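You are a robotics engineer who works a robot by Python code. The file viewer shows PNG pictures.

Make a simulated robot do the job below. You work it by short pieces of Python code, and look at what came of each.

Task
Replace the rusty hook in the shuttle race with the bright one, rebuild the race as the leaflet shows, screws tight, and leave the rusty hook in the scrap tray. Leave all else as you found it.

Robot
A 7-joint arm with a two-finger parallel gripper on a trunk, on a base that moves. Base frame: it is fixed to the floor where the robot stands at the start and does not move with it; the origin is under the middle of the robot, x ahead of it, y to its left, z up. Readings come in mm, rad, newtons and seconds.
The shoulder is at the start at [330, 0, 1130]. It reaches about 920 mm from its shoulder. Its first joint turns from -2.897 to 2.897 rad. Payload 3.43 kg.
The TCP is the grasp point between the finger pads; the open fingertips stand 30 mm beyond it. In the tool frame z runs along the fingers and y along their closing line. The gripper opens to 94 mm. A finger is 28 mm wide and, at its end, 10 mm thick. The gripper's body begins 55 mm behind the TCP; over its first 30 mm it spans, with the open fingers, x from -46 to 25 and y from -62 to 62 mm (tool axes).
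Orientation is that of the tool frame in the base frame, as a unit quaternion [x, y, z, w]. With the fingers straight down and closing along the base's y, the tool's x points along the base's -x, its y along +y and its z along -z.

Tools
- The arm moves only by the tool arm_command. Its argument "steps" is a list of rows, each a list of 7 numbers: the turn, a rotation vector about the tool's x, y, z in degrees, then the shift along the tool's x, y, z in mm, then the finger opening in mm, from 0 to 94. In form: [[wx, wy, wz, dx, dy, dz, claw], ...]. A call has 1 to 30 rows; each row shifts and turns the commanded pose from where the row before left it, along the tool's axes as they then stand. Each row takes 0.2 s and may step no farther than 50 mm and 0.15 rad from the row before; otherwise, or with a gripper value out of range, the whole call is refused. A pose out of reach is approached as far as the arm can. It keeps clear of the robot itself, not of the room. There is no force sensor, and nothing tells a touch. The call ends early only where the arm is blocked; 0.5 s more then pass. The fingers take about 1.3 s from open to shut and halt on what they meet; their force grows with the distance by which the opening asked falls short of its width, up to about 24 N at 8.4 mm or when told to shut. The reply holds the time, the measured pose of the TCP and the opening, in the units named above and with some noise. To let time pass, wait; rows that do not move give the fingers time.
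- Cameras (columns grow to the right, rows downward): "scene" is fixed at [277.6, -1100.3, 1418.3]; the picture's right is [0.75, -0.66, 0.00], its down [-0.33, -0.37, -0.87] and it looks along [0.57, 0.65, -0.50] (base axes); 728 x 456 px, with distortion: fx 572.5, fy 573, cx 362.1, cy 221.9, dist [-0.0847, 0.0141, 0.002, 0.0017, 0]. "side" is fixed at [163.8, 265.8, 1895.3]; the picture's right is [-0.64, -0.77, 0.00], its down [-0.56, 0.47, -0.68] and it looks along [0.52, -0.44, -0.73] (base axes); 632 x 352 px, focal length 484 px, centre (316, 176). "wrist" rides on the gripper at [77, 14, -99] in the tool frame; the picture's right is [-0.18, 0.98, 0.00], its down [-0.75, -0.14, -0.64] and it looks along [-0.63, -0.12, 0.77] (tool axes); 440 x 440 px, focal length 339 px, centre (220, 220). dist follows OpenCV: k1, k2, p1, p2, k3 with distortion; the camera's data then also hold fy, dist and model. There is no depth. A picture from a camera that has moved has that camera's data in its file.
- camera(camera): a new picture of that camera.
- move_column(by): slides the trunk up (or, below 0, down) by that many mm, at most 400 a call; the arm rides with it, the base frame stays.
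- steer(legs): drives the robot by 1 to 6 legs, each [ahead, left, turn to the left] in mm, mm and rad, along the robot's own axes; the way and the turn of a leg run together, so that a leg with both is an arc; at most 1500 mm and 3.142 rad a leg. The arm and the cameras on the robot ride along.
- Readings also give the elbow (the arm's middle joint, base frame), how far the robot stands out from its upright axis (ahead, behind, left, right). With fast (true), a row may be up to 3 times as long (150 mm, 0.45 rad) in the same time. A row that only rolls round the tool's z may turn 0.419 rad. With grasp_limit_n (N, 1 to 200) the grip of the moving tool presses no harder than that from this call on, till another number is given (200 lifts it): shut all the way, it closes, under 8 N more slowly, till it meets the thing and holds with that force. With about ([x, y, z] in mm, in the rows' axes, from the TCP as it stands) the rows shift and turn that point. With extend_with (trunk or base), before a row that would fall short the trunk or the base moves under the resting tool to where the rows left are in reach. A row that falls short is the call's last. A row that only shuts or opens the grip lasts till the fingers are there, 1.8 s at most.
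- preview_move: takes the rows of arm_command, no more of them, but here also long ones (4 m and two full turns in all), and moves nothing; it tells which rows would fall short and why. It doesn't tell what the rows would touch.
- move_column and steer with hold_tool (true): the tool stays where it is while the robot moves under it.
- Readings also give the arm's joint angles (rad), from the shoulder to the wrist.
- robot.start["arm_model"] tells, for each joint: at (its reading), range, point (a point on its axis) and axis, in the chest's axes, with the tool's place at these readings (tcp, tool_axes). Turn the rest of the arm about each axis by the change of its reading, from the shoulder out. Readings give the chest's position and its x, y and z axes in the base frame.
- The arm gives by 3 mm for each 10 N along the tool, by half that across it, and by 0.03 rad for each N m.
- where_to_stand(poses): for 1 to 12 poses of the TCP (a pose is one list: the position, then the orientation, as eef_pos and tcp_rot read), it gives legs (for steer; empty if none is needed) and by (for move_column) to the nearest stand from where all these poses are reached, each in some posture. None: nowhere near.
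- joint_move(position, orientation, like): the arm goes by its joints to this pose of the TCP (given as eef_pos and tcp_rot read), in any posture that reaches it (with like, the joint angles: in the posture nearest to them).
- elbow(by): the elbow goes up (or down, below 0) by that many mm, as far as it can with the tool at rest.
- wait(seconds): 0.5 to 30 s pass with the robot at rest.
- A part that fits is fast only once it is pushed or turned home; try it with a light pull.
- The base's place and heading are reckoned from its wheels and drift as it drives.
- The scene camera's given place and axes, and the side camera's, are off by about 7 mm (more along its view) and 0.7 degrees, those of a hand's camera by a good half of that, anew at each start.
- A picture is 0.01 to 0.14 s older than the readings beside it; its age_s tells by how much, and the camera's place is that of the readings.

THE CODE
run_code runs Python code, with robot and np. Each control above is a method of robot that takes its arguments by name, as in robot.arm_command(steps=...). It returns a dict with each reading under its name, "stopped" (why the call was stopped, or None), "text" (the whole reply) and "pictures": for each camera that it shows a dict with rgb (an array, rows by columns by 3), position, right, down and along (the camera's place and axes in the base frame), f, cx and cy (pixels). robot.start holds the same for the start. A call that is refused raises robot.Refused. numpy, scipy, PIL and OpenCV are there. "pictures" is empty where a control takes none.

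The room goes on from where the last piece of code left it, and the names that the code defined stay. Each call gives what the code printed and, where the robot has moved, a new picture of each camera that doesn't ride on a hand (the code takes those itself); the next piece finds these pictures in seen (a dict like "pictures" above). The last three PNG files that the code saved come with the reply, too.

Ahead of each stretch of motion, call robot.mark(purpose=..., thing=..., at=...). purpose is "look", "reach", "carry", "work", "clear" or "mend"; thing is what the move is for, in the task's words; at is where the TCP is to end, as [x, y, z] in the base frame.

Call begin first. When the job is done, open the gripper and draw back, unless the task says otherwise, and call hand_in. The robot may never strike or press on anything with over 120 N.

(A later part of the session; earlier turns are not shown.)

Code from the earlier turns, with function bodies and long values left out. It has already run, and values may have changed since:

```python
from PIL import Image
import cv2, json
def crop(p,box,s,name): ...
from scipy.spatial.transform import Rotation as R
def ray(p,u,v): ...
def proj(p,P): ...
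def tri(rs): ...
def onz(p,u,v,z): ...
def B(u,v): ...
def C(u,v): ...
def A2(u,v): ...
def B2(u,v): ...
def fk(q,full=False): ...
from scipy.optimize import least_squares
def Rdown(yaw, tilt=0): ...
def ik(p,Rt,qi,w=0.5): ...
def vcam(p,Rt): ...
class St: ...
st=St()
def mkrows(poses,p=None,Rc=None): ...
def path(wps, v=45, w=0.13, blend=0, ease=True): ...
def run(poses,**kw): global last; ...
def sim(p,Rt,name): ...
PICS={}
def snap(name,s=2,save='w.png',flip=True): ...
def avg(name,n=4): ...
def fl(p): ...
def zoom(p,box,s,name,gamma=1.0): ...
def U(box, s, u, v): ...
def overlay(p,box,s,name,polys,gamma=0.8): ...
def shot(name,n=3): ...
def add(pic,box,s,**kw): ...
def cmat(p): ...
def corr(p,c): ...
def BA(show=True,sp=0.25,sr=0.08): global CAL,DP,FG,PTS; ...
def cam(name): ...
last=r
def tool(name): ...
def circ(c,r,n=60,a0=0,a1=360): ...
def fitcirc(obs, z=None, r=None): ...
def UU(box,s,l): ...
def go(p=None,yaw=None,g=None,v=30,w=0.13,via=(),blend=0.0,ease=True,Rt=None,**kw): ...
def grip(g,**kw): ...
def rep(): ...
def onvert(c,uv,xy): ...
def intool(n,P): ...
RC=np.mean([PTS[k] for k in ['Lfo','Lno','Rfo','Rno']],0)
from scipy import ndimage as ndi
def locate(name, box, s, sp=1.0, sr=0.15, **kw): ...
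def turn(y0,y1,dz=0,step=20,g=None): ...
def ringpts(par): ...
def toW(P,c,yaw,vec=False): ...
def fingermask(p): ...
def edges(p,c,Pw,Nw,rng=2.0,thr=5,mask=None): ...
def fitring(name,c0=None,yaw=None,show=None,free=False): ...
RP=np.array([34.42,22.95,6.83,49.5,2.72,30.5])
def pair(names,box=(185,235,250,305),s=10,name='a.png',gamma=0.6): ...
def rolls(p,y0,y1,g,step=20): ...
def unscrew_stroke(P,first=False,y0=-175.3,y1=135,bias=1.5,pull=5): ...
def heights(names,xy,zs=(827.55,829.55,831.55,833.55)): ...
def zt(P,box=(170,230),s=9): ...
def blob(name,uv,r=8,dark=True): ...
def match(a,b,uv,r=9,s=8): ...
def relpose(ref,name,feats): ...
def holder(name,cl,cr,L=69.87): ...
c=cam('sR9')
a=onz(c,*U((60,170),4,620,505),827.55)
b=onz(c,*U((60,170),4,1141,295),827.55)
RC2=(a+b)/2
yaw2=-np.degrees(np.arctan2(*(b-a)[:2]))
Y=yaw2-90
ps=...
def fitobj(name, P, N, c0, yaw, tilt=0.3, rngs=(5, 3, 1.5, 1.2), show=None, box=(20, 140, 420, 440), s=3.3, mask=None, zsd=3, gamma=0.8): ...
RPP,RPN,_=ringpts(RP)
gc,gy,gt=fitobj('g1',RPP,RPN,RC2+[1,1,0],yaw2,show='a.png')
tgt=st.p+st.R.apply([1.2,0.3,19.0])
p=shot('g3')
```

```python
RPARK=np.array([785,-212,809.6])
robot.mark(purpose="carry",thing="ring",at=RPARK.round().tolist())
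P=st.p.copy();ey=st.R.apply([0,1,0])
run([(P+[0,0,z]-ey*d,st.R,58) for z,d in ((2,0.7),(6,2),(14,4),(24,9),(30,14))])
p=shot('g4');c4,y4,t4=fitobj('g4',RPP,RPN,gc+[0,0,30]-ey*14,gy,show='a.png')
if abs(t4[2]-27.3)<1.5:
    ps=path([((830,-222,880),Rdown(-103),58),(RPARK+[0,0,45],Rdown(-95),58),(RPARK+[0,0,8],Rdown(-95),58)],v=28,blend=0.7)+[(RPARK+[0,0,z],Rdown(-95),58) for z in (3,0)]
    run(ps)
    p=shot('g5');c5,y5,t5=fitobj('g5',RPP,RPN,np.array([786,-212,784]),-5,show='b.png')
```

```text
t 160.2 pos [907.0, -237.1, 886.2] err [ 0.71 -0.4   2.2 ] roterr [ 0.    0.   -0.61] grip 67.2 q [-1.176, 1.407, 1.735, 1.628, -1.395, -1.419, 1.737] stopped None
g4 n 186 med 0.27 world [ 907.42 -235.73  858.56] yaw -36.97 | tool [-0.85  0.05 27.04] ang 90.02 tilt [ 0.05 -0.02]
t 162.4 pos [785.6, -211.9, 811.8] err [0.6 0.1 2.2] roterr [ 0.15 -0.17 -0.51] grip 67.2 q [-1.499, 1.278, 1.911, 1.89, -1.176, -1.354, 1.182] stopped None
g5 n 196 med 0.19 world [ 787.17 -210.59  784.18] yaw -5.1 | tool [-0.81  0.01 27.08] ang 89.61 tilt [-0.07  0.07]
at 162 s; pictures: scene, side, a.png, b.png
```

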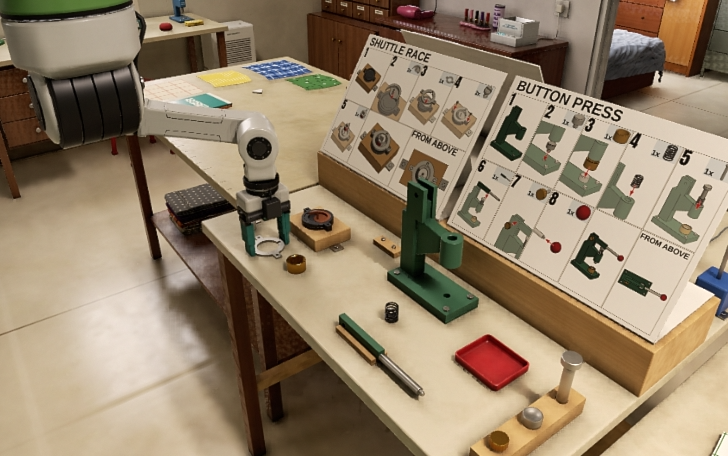

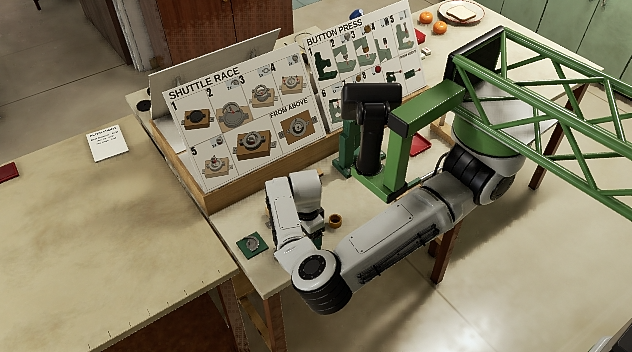

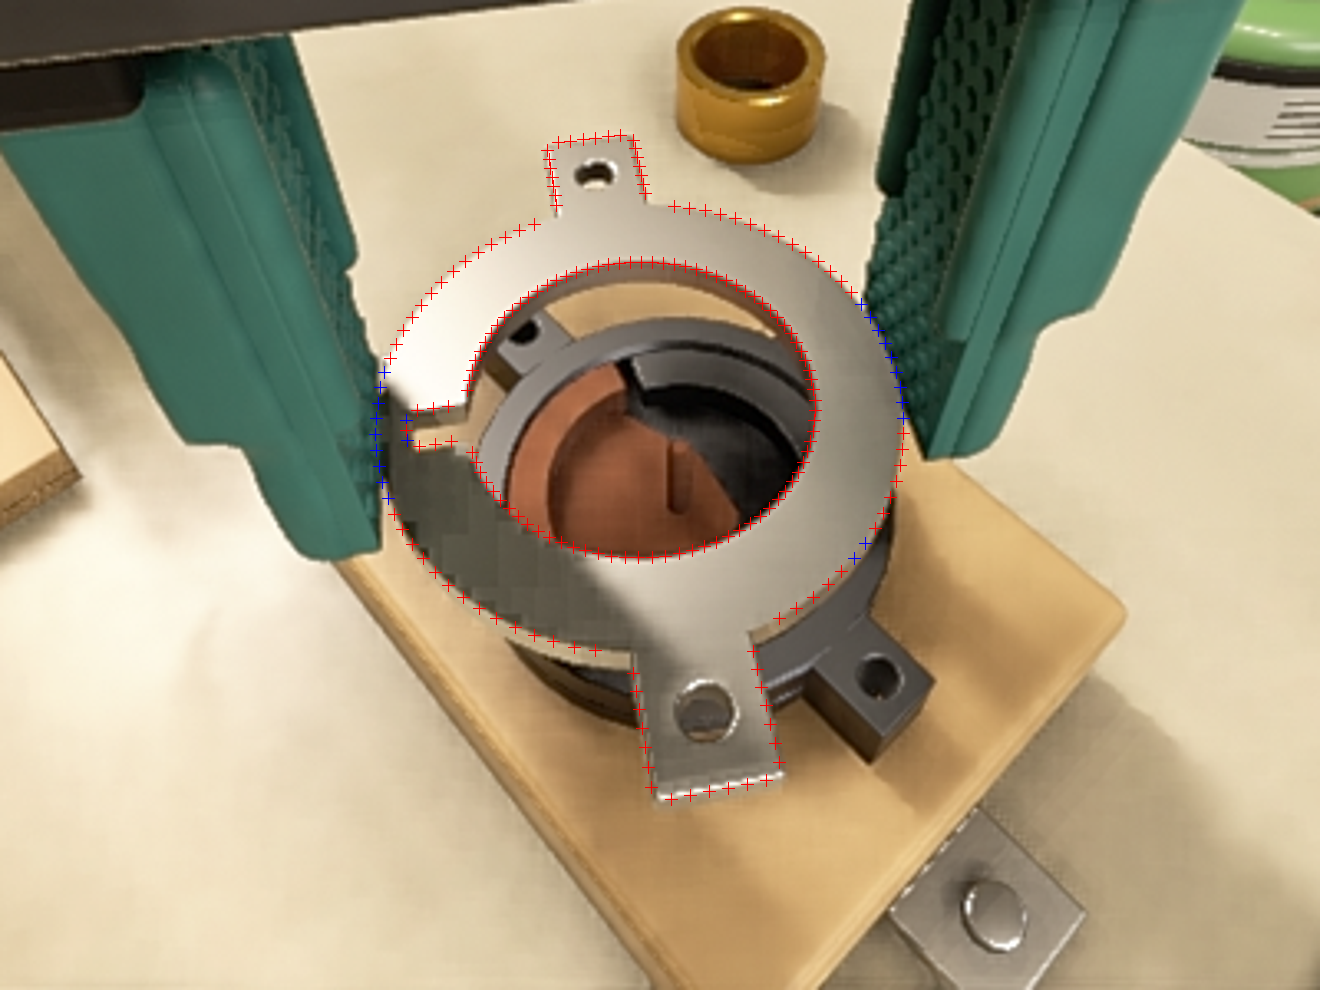

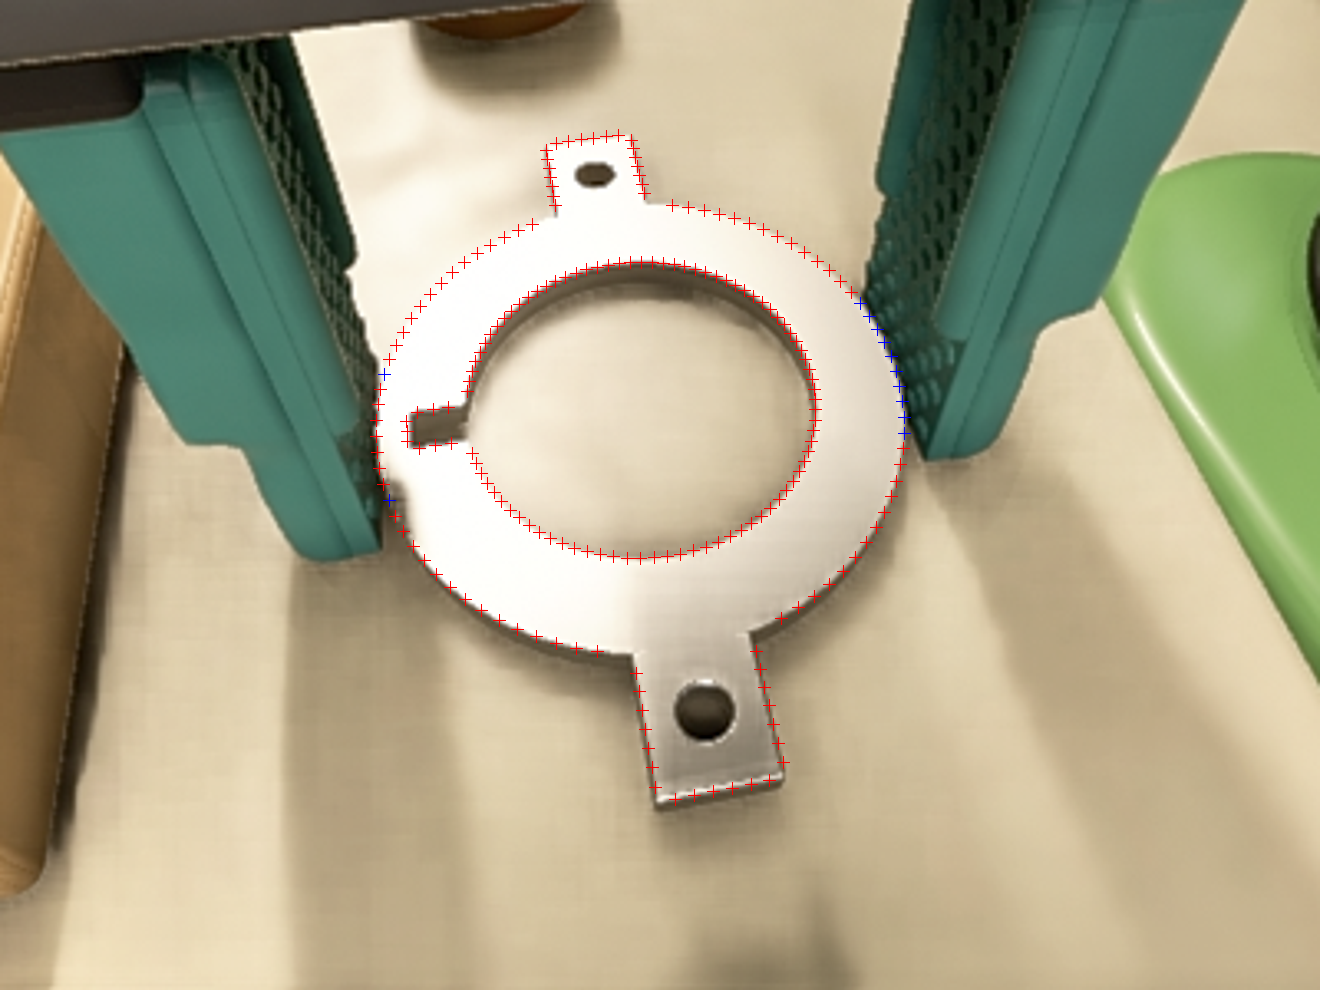

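```python
RPARK=RPARK+[0,0,-0.8]
run([(RPARK,st.R,58)])
robot.mark(purpose="clear",thing="ring",at=(RPARK+[0,0,40]).round().tolist())
grip(77);p=shot('g6');c6,y6,t6=fitobj('g6',RPP,RPN,c5,y5)
tgt=np.array([897.3,-237.2,882])
robot.mark(purpose="reach",thing="rusty hook",at=[897,-237,856])
ps=path([(RPARK+[0,0,30],st.R,77),(RPARK+[15,-3,72],st.R,72),(tgt+[-20,4,6],st.R,62),(tgt,st.R,60)],v=32,blend=0.6)
run(ps)
p=shot('k1');zoom(p,(110,215,320,400),6.5,'a.png',0.7)
```

```text
t 162.8 pos [785.7, -211.8, 811.6] err [0.7 0.2 2.8] roterr [ 0.15 -0.17 -0.51] grip 67.2 q [-1.499, 1.278, 1.911, 1.888, -1.176, -1.354, 1.182] stopped None
t 163.5 pos [786.1, -211.7, 810.0] err [1.1 0.3 1.2] roterr [ 0.08 -0.08 -0.51] grip 77.4 q [-1.501, 1.278, 1.913, 1.887, -1.176, -1.354, 1.185] stopped None
g6 n 208 med 0.19 world [ 784.92 -212.3   784.09] yaw -5.16 | tool [-1.06  0.01 26.63] ang 89.61 tilt [-0.12  0.07]
t 166.1 pos [898.0, -236.7, 882.1] err [0.7 0.5 0.1] roterr [ 0.32 -0.18 -0.51] grip 60.6 q [-1.203, 1.347, 1.705, 1.658, -1.328, -1.461, 1.18] stopped None
at 166 s; pictures: scene, side, a.png
```

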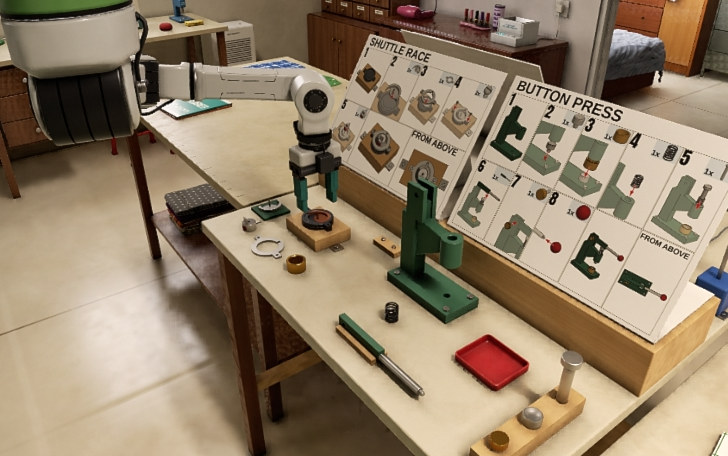

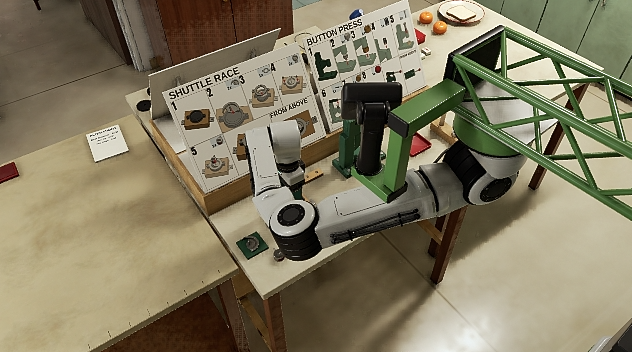

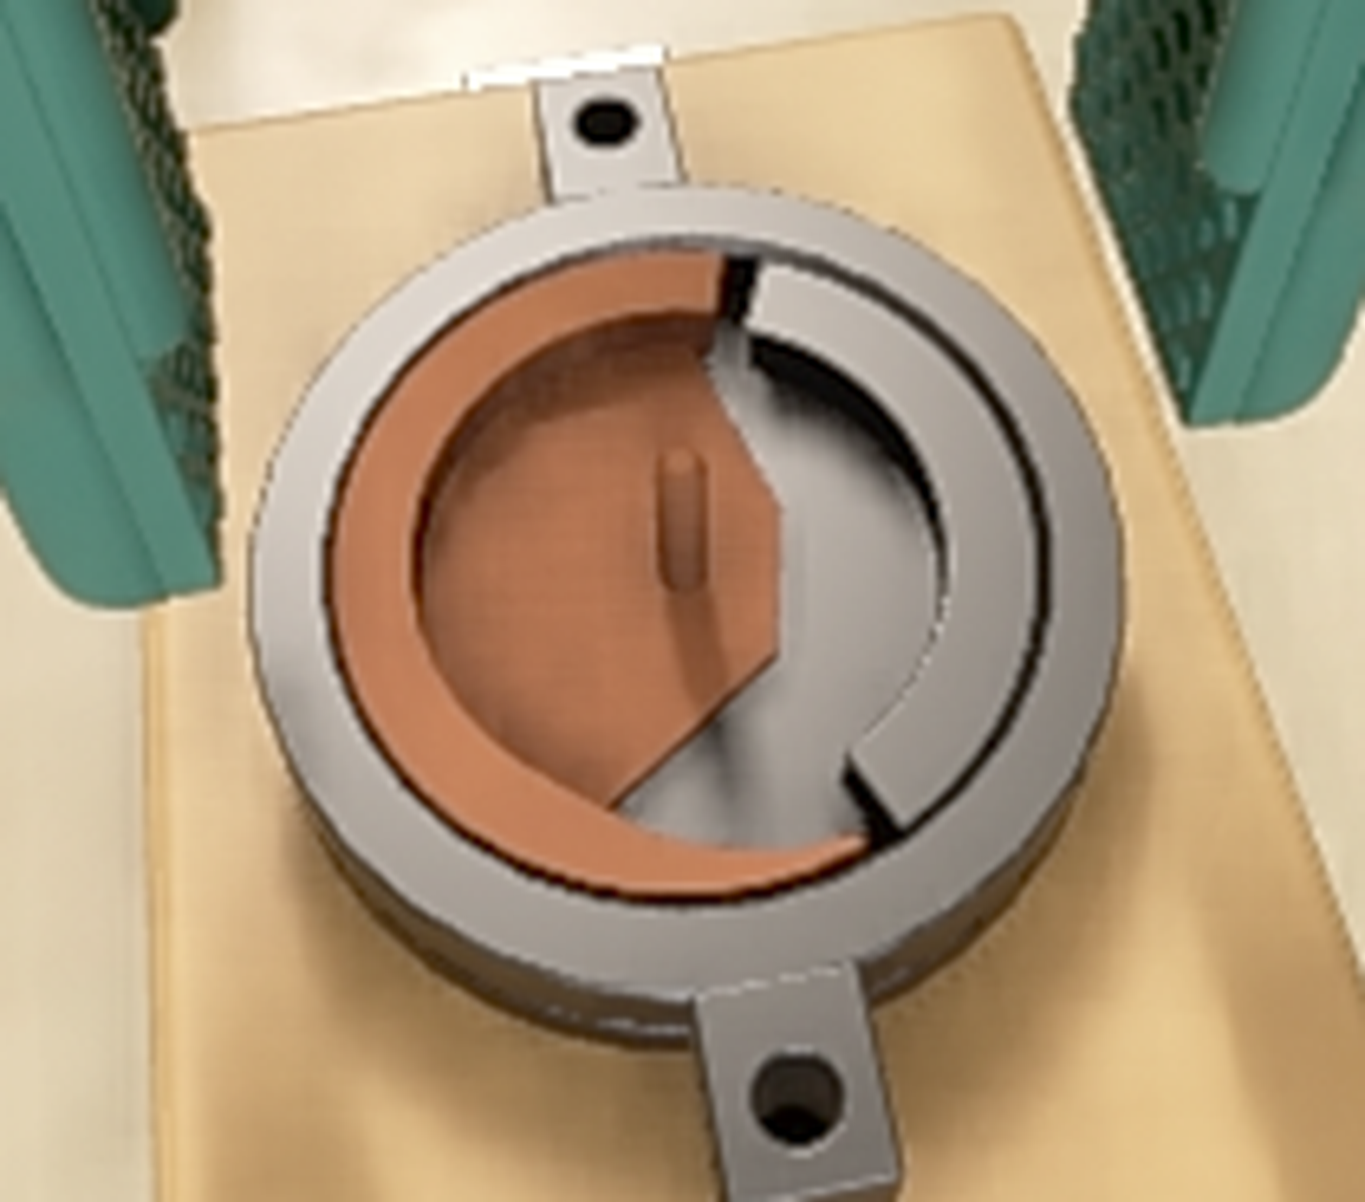

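```python
ZR=822.4
PTS['hL']=np.array([901.66,-195.1,ZR]);PTS['hR']=np.array([894.45,-277.66,ZR])
locate('k1',(110,215),6.5,hL=(798,1097),hR=(606,121))
def rectify(name,c0,yaw,z,half=52,s=11,out='a.png',gamma=0.7):
    n=int(2*half*s);u,v=np.meshgrid(np.arange(n)+.5,np.arange(n)+.5);X=np.stack([half-v/s,half-u/s,0*u],-1).reshape(-1,3)
    W=R.from_euler('z',yaw,degrees=True).apply(X)+[c0[0],c0[1],z];uv=(proj(cam(name),W)-0.5).reshape(n,n,2).astype('f4')
    im=cv2.remap((255*(PICS[name]['rgb']/255.)**gamma).astype('u1'),uv[...,0],uv[...,1],cv2.INTER_CUBIC)
    if out: Image.fromarray(im).save(out)
    return im
c=cam('k1');o=(110,215)
print('outer',fitcirc([(c,UU(o,6.5,[(248,600),(1126,600),(690,183),(400,300),(990,290),(400,885),(980,885)]))],z=ZR))
print('bore',fitcirc([(c,UU(o,6.5,[(321,570),(1053,560),(690,234),(680,906)]))],z=ZR))
im=rectify('k1',RC,-5.0,ZR,out=None)
for r_ in (21.5,28.5,34.4): cv2.circle(im,(572,572),int(r_*11),(0,0,255),1,cv2.LINE_AA)
Image.fromarray(im).save('a.png')
```

```text
k1 true [ 898.23 -236.84  882.88] true-cmd [0.93 0.36 0.88] [ 0.39 -0.1  -0.52] res px [-0.1  0.1 -0.  -0.2]
outer (array([ 897.74, -236.2 ,  822.4 ,   33.84]), np.float64(0.34119866341968536))
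bore (array([ 898.05, -236.49,  822.4 ,   28.48]), np.float64(0.03332568838678156))
at 166 s; pictures: a.png
```

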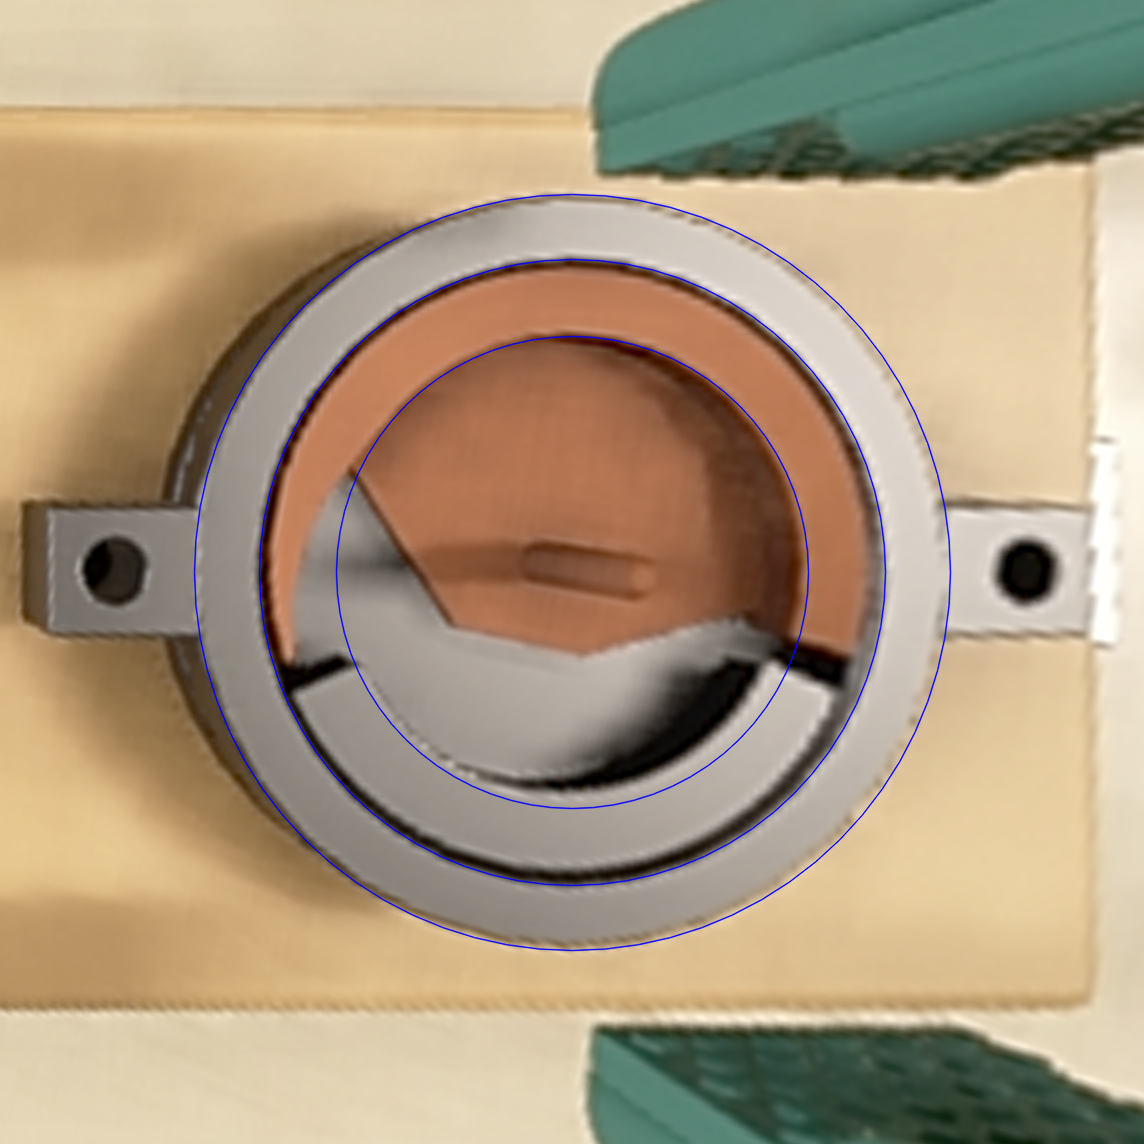

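```python
ZH=820.2
im=rectify('k1',RC,-5.0,ZH,half=35,s=16,out=None,gamma=1.0).astype(float)
red=(im[...,0]-im[...,2])
for a in list(range(-110,111,10)):
    r_=np.arange(17,31,0.05);u=(35-r_*np.sin(np.radians(a)))*16-.5;v=(35-r_*np.cos(np.radians(a)))*16-.5
    pr=ndi.map_coordinates(im[...,0],[v,u],order=1);rd=ndi.map_coordinates(red,[v,u],order=1)
    g=np.gradient(ndi.gaussian_filter1d(pr,3));m=r_>26.5;gr=np.gradient(ndi.gaussian_filter1d(rd,3))
    ro=r_[m][np.argmin(gr[m])];m2=(r_>20)&(r_<ro-0.4);print(a,round(ro,2),round(r_[m2][np.argmax((g if a<62 else gr)[m2])],2),end=' | ')
im=im.astype('u1')
for a in (-110,-105,-100,100,105,110,115,-115): cv2.line(im,(560,560),(int(560-520*np.sin(np.radians(a))),int(560-520*np.cos(np.radians(a)))),(0,0,255),1,cv2.LINE_AA)
Image.fromarray(im).save('a.png')
rectify('k1',RC,-5.0,816.3,half=35,s=16,out='b.png',gamma=1.0)
print(intool('k1',[*RC[:2],835]))
```

```text
-110 26.75 25.1 | -100 28.3 22.25 | -90 28.2 22.25 | -80 28.2 22.35 | -70 28.25 22.3 | -60 28.55 22.3 | -50 28.1 22.15 | -40 28.2 22.2 | -30 28.4 22.15 | -20 28.25 21.95 | -10 27.9 21.9 | 0 27.8 21.75 | 10 27.75 21.7 | 20 27.6 21.45 | 30 27.35 21.3 | 40 27.45 21.25 | 50 27.3 21.05 | 60 27.05 21.35 | 70 27.1 22.05 | 80 26.9 23.1 | 90 26.9 24.0 | 100 26.85 25.15 | 110 26.75 25.65 | [ 0.11 -0.26 47.89]
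at 166 s; pictures: a.png, b.png
```

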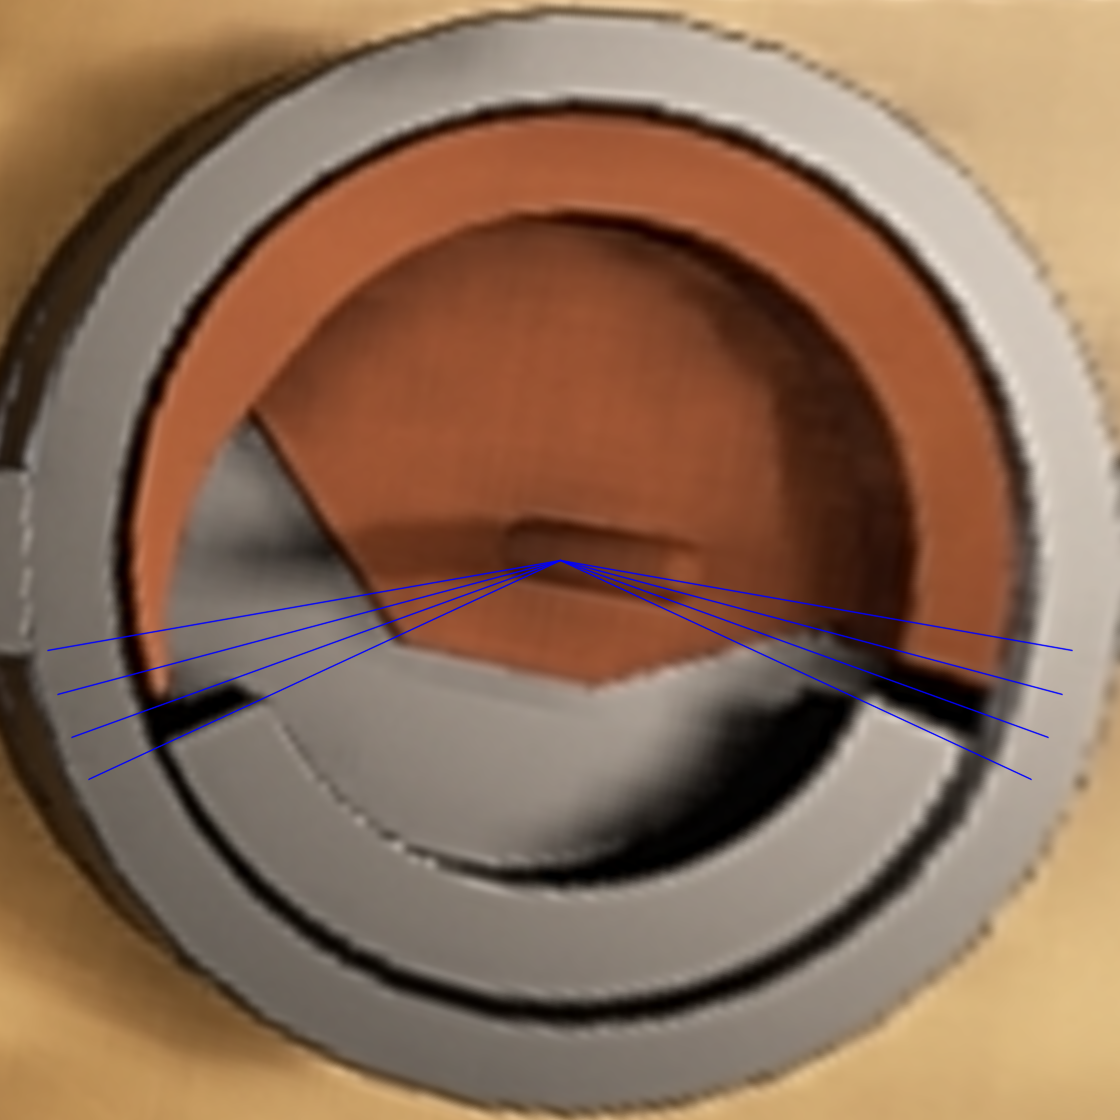

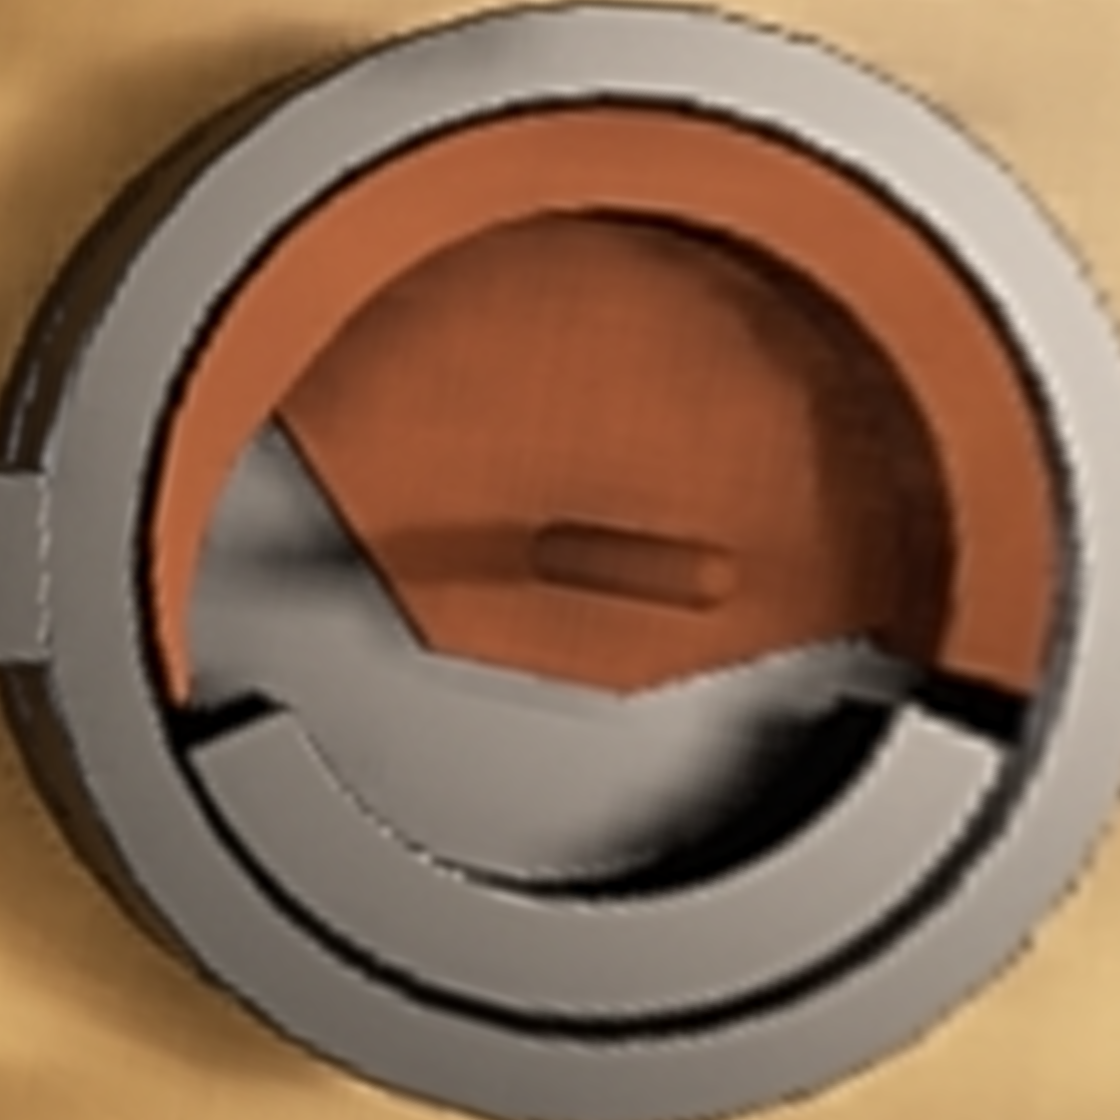

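```python
tgt=st.p+st.R.apply([0.1,-0.26,26.3]);print(tgt)
run([(tgt+[0,0,z],st.R,g) for z,g in ((22,30),(15,14),(8,14),(3,14),(0,14))])
p=shot('k2');zoom(p,(110,190,320,375),4,'a.png',0.7)
grip(0);HOOK_P=st.p.copy()
p=shot('k3')
robot.mark(purpose="carry",thing="rusty hook",at=[858,-730,832])
run([(tgt+[0,0,z],st.R,0) for z in (1.5,4.5,10,18,28,36)])
p=shot('k4')
im=np.hstack([fl(PICS[k])[190:420,110:320] for k in ['k3','k4']]);crop((255*(im/255.)**0.7).astype('u1'),(0,0,420,230),3.5,'b.png')
```

```text
[ 897.05 -237.08  855.7 ]
t 167.3 pos [897.6, -237.9, 856.0] err [ 0.55 -0.82  0.3 ] roterr [ 0.32 -0.18 -0.59] grip 13.7 q [-1.197, 1.319, 1.744, 1.625, -1.302, -1.419, 1.194] stopped None
t 168.1 pos [897.9, -236.7, 857.1] err [0.85 0.38 1.4 ] roterr [ 0.32 -0.18 -0.59] grip 2.8 q [-1.197, 1.319, 1.742, 1.627, -1.302, -1.421, 1.194] stopped None
t 169.7 pos [896.9, -238.2, 892.4] err [-0.15 -1.12  0.7 ] roterr [ 0.32 -0.18 -0.59] grip 2.8 q [-1.204, 1.361, 1.695, 1.669, -1.344, -1.471, 1.176] stopped None
at 170 s; pictures: scene, side, a.png, b.png
```

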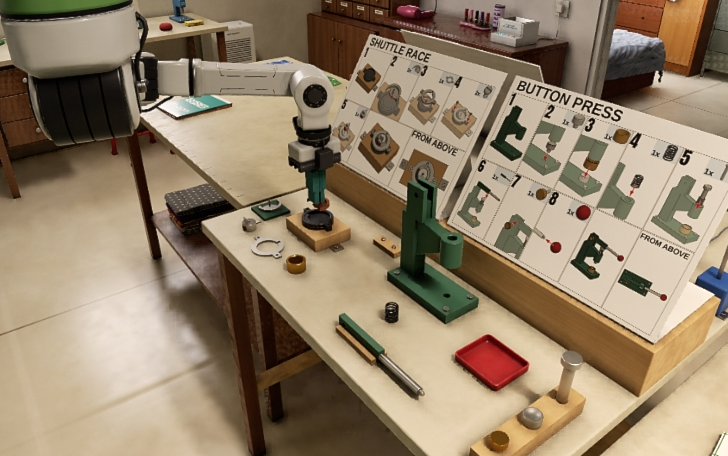

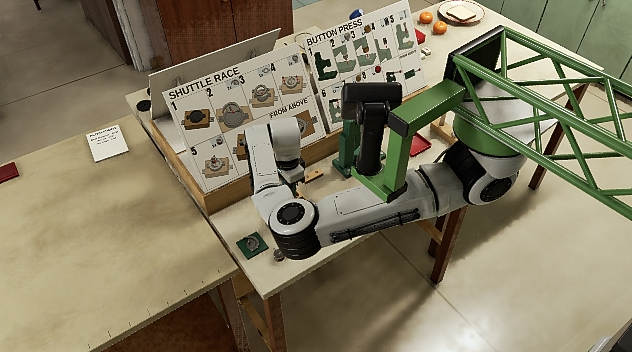

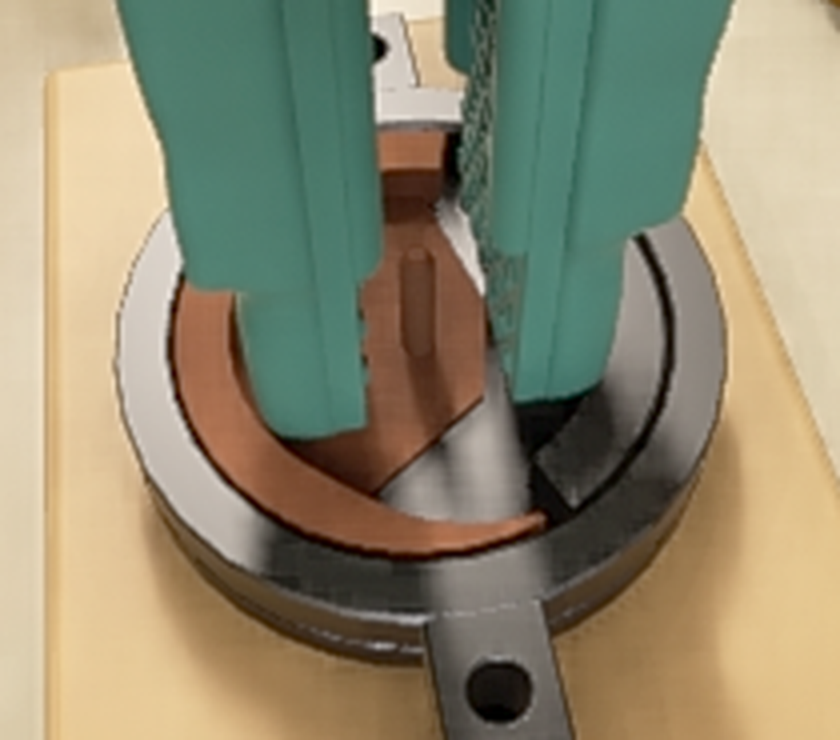

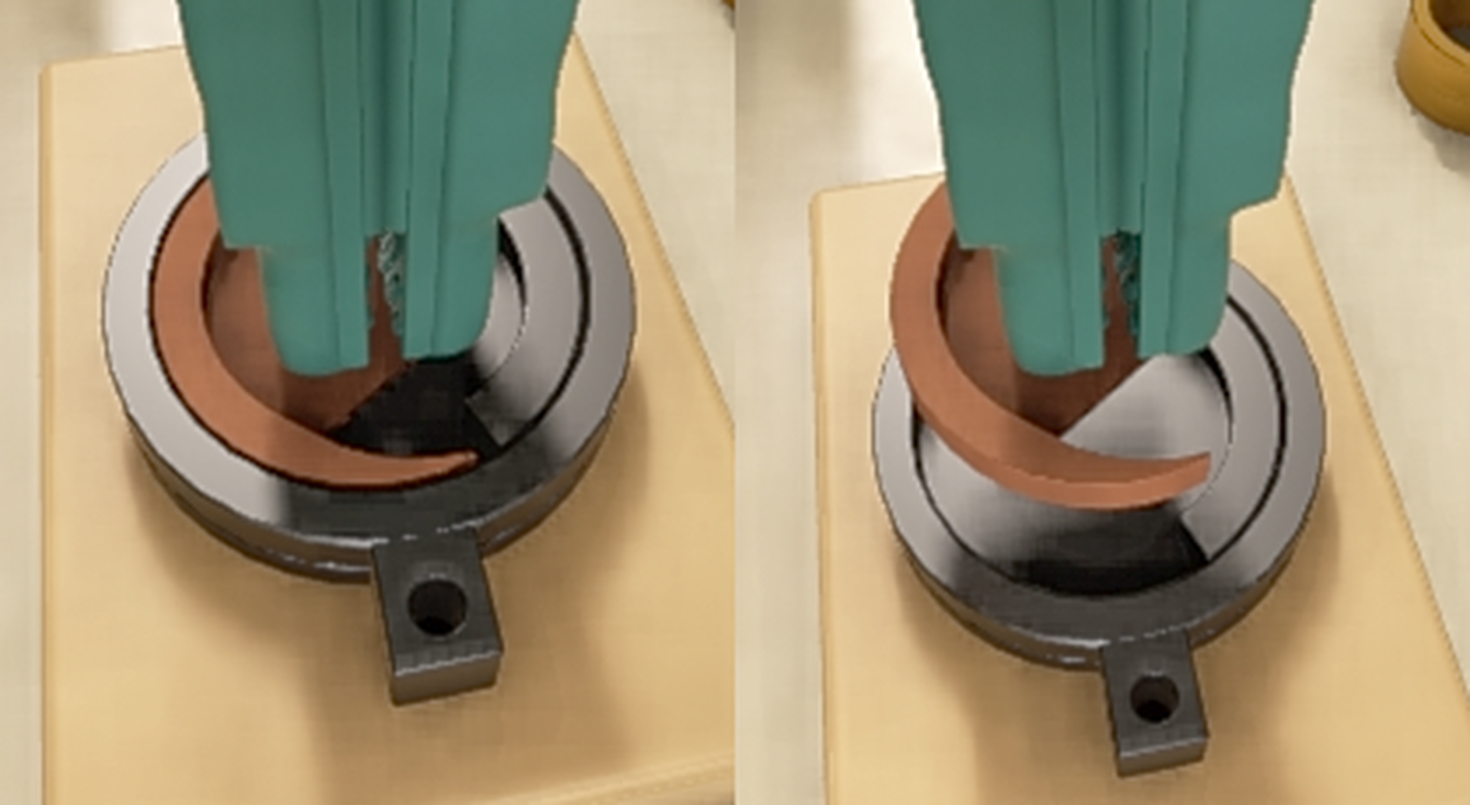

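```python
ch=np.array(last['chest position']);q=np.array(last['joint angles'])
box=np.array([[912,-527,780],[952,-467,988]])
def dbox(P): return np.linalg.norm(np.maximum(0,np.maximum(box[0]-P,P-box[1])),axis=-1)
for p_,y in [((830,-330,897),-90),((805,-450,900),-80),((805,-560,900),-70),((820,-660,895),-62),((858,-729,880),-60),((858,-729,824),-60)]:
    for dz in (0,):
        q,e=ik(np.array(p_)-ch,Rdown(y),q);pts=fk(q,True)[2]+ch
        seg=lambda a,b:np.linspace(a,b,30)
        print(p_,q,'elbow',pts[3],'fore',pts[4],pts[5],'d',dbox(seg(pts[3],pts[4])).min().round(),dbox(seg(pts[4],pts[5])).min().round())
crop(seen['scene'],(170,40,400,230),4,'a.png')
```

```text
(830, -330, 897) [-1.18  1.32  1.72  1.98 -1.28 -1.54  0.75] elbow [ 628.11  -69.31 1122.29] fore [ 725.67 -121.97 1108.51] [ 830.   -330.01 1102.  ] d 410.0 196.0
(805, -450, 900) [-0.9   1.23  1.67  2.06 -1.23 -1.65  0.23] elbow [ 702.62 -136.   1093.3 ] fore [ 776.67 -219.51 1088.42] [ 805.   -450.01 1105.  ] d 299.0 159.0
(805, -560, 900) [-0.57  1.18  1.59  1.95 -1.2  -1.7  -0.14] elbow [ 764.8  -233.12 1076.74] fore [ 821.27 -329.51 1076.49] [ 805.01 -560.01 1105.  ] d 187.0 144.0
(820, -660, 895) [-0.27  1.17  1.5   1.71 -1.18 -1.69 -0.32] elbow [ 795.66 -331.17 1075.91] fore [ 847.2  -430.26 1073.84] [ 820.01 -660.   1100.  ] d 114.0 112.0
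(858, -729, 880) [-0.06  1.18  1.45  1.4  -1.17 -1.62 -0.26] elbow [ 802.67 -403.03 1083.7 ] fore [ 863.1  -496.5  1074.07] [ 858.01 -729.   1085.  ] d 99.0 99.0
(858, -729, 824) [-0.05  1.11  1.49  1.33 -1.11 -1.53 -0.23] elbow [ 791.48 -406.29 1058.47] fore [ 854.17 -496.38 1037.64] [ 858.01 -729.   1029.  ] d 76.0 75.0
at 170 s; pictures: a.png
```

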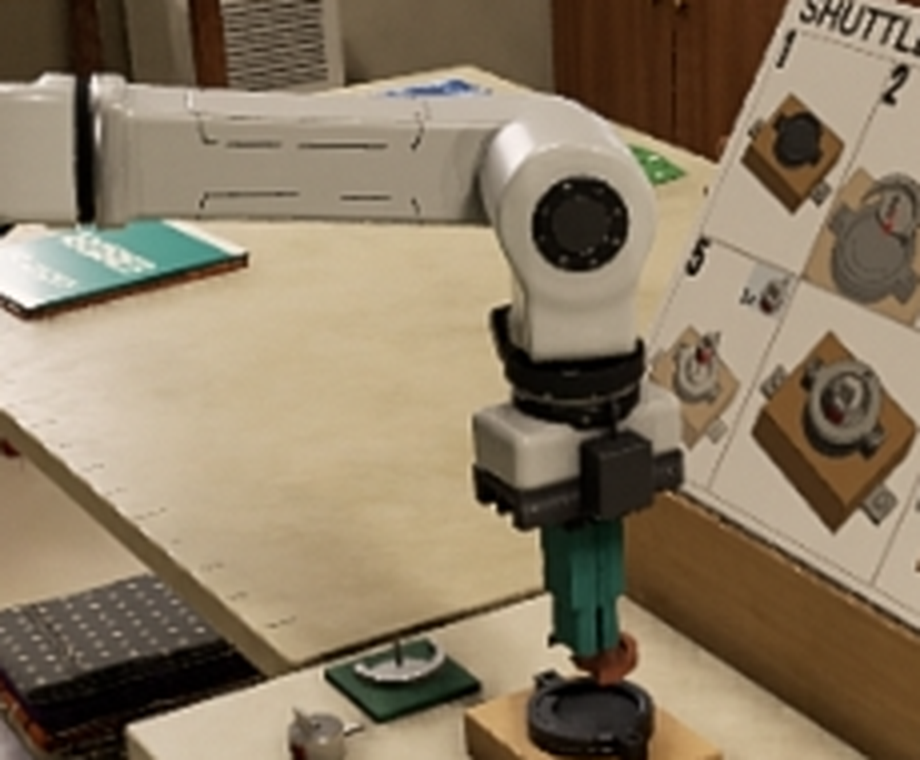

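```python
ps=path([((830,-330,900),Rdown(-92),0),((803,-450,903),Rdown(-85),0),((803,-570,903),Rdown(-78),0),((822,-675,897),Rdown(-72),0),((855,-727,868),Rdown(-70),0)],v=42,blend=1.0)
print(len(ps),robot.preview_move(steps=mkrows(ps))['text'])
run(ps);print(last['elbow'])
pts=fk(np.array(last['joint angles']),True)[2]+last['chest position'];print(dbox(seg(pts[4],pts[5])).min())
p=shot('t1');zoom(p,(0,100,440,440),3,'a.png',0.8)
```

```text
14 every row is in reach
t 173.0 pos [852.6, -728.7, 867.7] err [-2.4 -1.7 -0.3] roterr [ 0.19 -0.13 -0.72] grip 2.8 q [-0.059, 1.189, 1.496, 1.407, -1.18, -1.581, -0.098] stopped None
[807.9, -403.9, 1086.9]
96.78996792402185
at 173 s; pictures: scene, side, a.png
```

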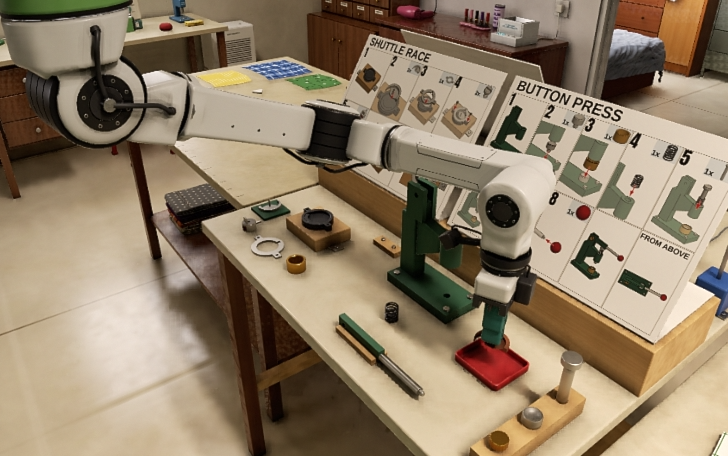

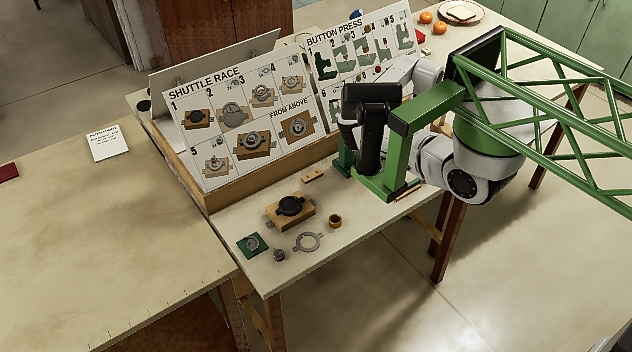

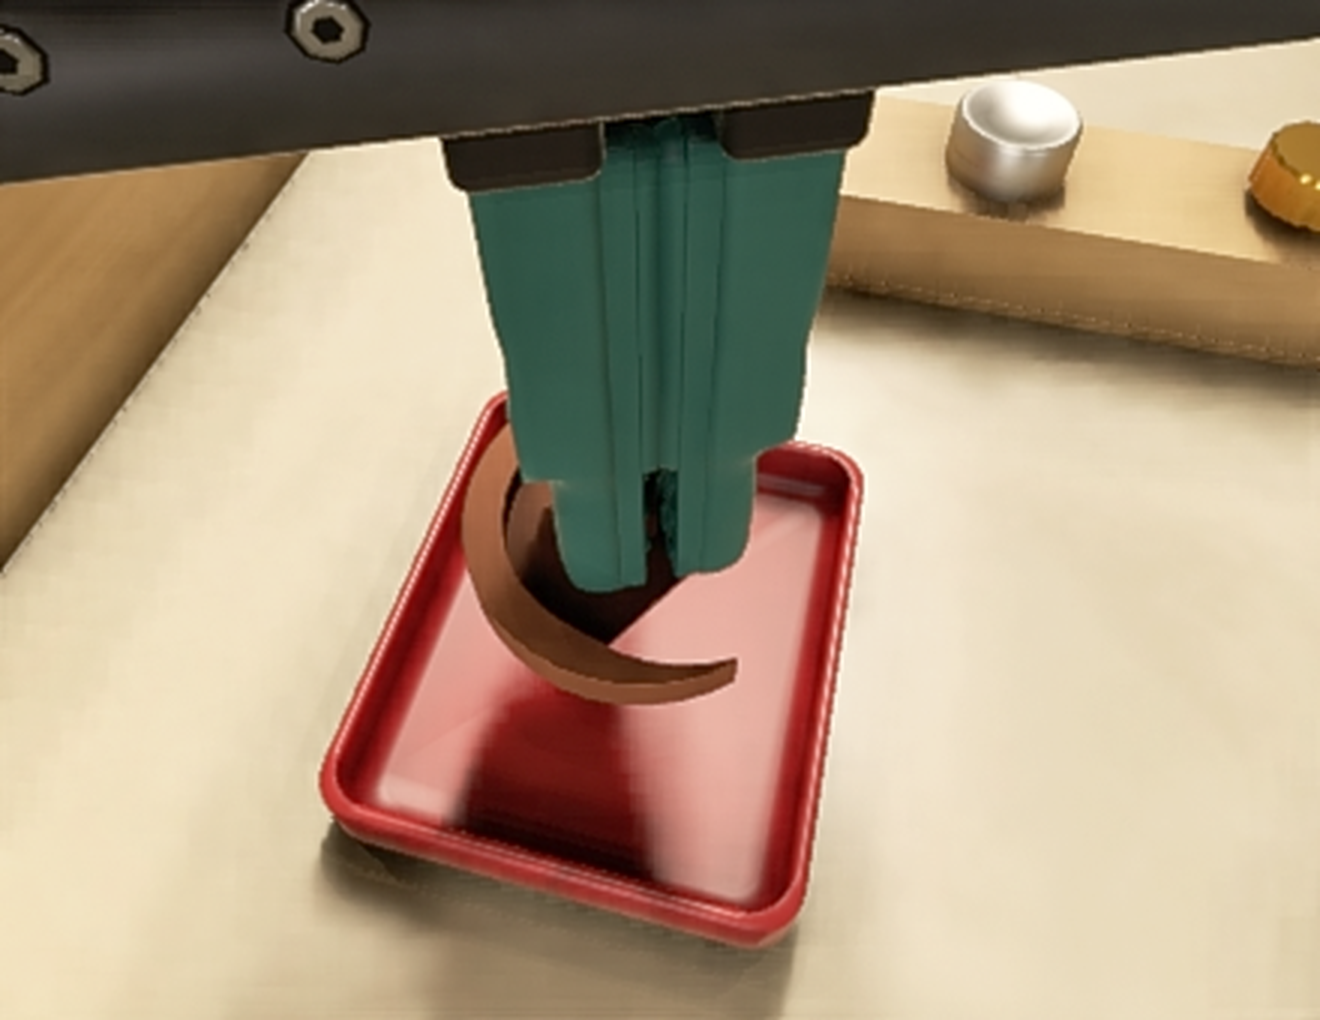

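```python
c=cam('t1');tp,tR=tool('t1')
Q=np.array([onz(c,*U((0,100),3,*a),792.5) for a in [(312,812),(798,940),(868,452),(497,385)]]);print(Q,Q.mean(0),tp)
d=Q.mean(0)-tp;d[2]=0
tgt=st.p+d+[-4,0,0];tgt[2]=823.8;print(tgt)
run([(np.r_[tgt[:2],z],st.R,0) for z in (858,843,832,827,tgt[2])]);print(last['elbow'])
pts=fk(np.array(last['joint angles']),True)[2]+last['chest position'];print(dbox(seg(pts[4],pts[5])).min())
p=shot('t2');zoom(p,(60,160,360,400),4,'a.png',0.8)
```

```text
[[ 901.51 -687.96  792.5 ]
 [ 822.87 -681.99  792.5 ]
 [ 814.88 -772.89  792.5 ]
 [ 894.74 -778.04  792.5 ]] [ 858.5  -730.22  792.5 ] [ 853.33 -727.3   867.77]
[ 856.17 -729.92  823.8 ]
t 174.2 pos [852.4, -728.4, 824.9] err [-3.77  1.52  1.1 ] roterr [ 0.09 -0.07 -0.72] grip 2.8 q [-0.051, 1.127, 1.522, 1.351, -1.126, -1.524, -0.066] stopped None
[793.6, -404.9, 1064.3]
77.73280307320655
at 174 s; pictures: scene, side, a.png
```

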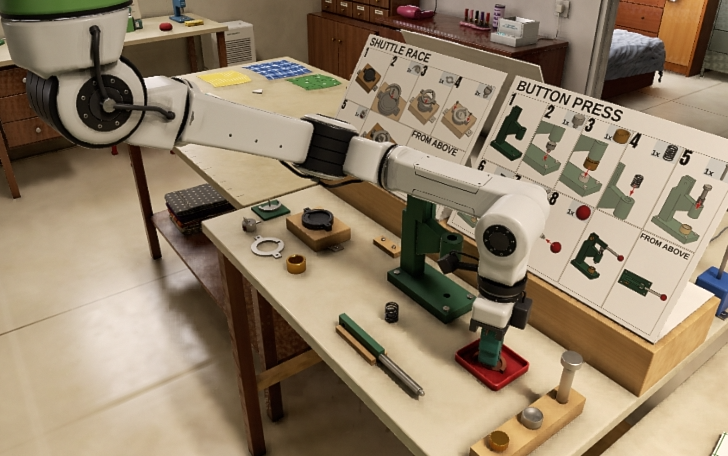

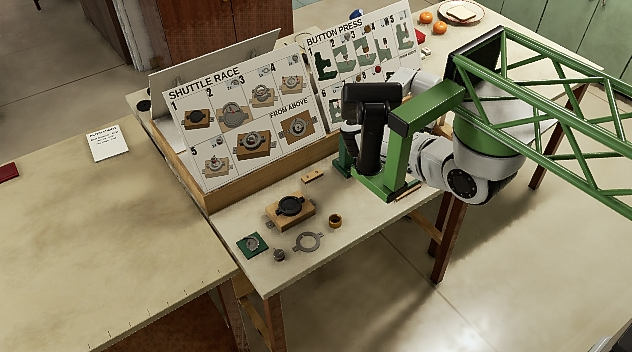

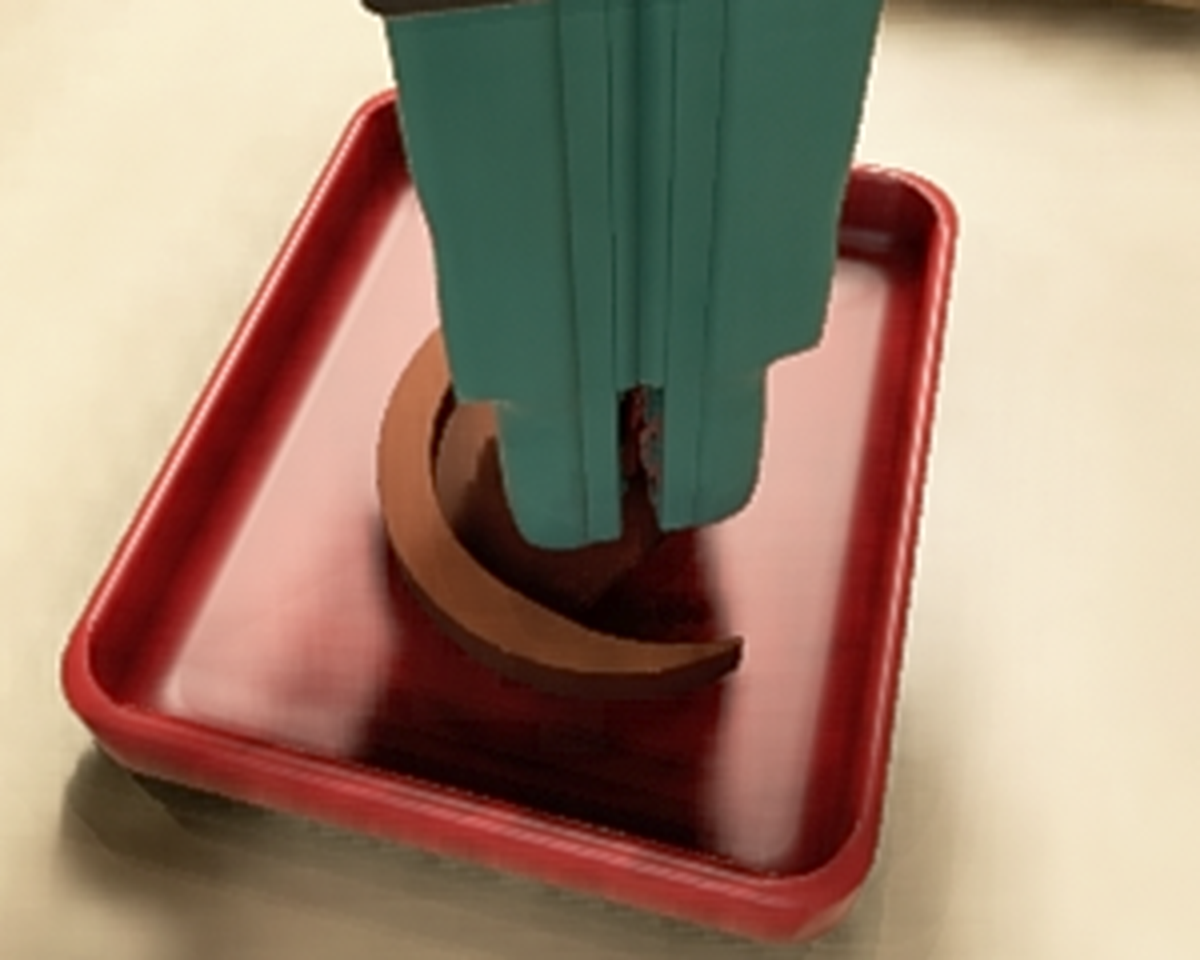

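```python
robot.mark(purpose="clear",thing="rusty hook",at=(st.p+[0,0,45]).round().tolist())
run([(st.p+[0,0,-0.8],st.R,0),(st.p+[0,0,-0.8],st.R,16)])
p=shot('t3');zoom(p,(60,160,360,400),3,'a.png',0.8)
ZN=790.5
print(fitcirc([(cam('case_dn'),UU((0,130),3,[(50,691),(150,735),(210,870),(0,697)])),(cam('sL1'),UU((60,170),4,[(1201,340),(1230,262),(1240,440)]))],z=ZN,r=27.65))
print('tip',onz(cam('sL4'),*U((0,130),3,966,121),ZN))
print('pad',onz(cam('case_dn'),*U((0,130),3,322,568),783),onz(cam('sL1'),*U((60,170),4,1052,220),783),onz(cam('sL1'),*U((60,170),4,1143,585),783),onz(cam('sL4'),*U((0,130),3,1008,125),783))
```

```text
t 175.0 pos [852.4, -729.3, 823.6] err [-3.77  0.62  0.6 ] roterr [ 0.25 -0.04 -0.37] grip 15.7 q [-0.051, 1.126, 1.52, 1.347, -1.124, -1.522, -0.068] stopped None
(array([881.27, -74.81, 790.5 ,  27.65]), np.float64(1.1439730825209462))
tip [903.64 -64.26 790.5 ]
pad [ 841.67 -114.38  783.  ] [ 838.2  -111.82  783.  ] [ 906.48 -118.67  783.  ] [910.88 -50.68 783.  ]
at 175 s; pictures: scene, side, a.png
```

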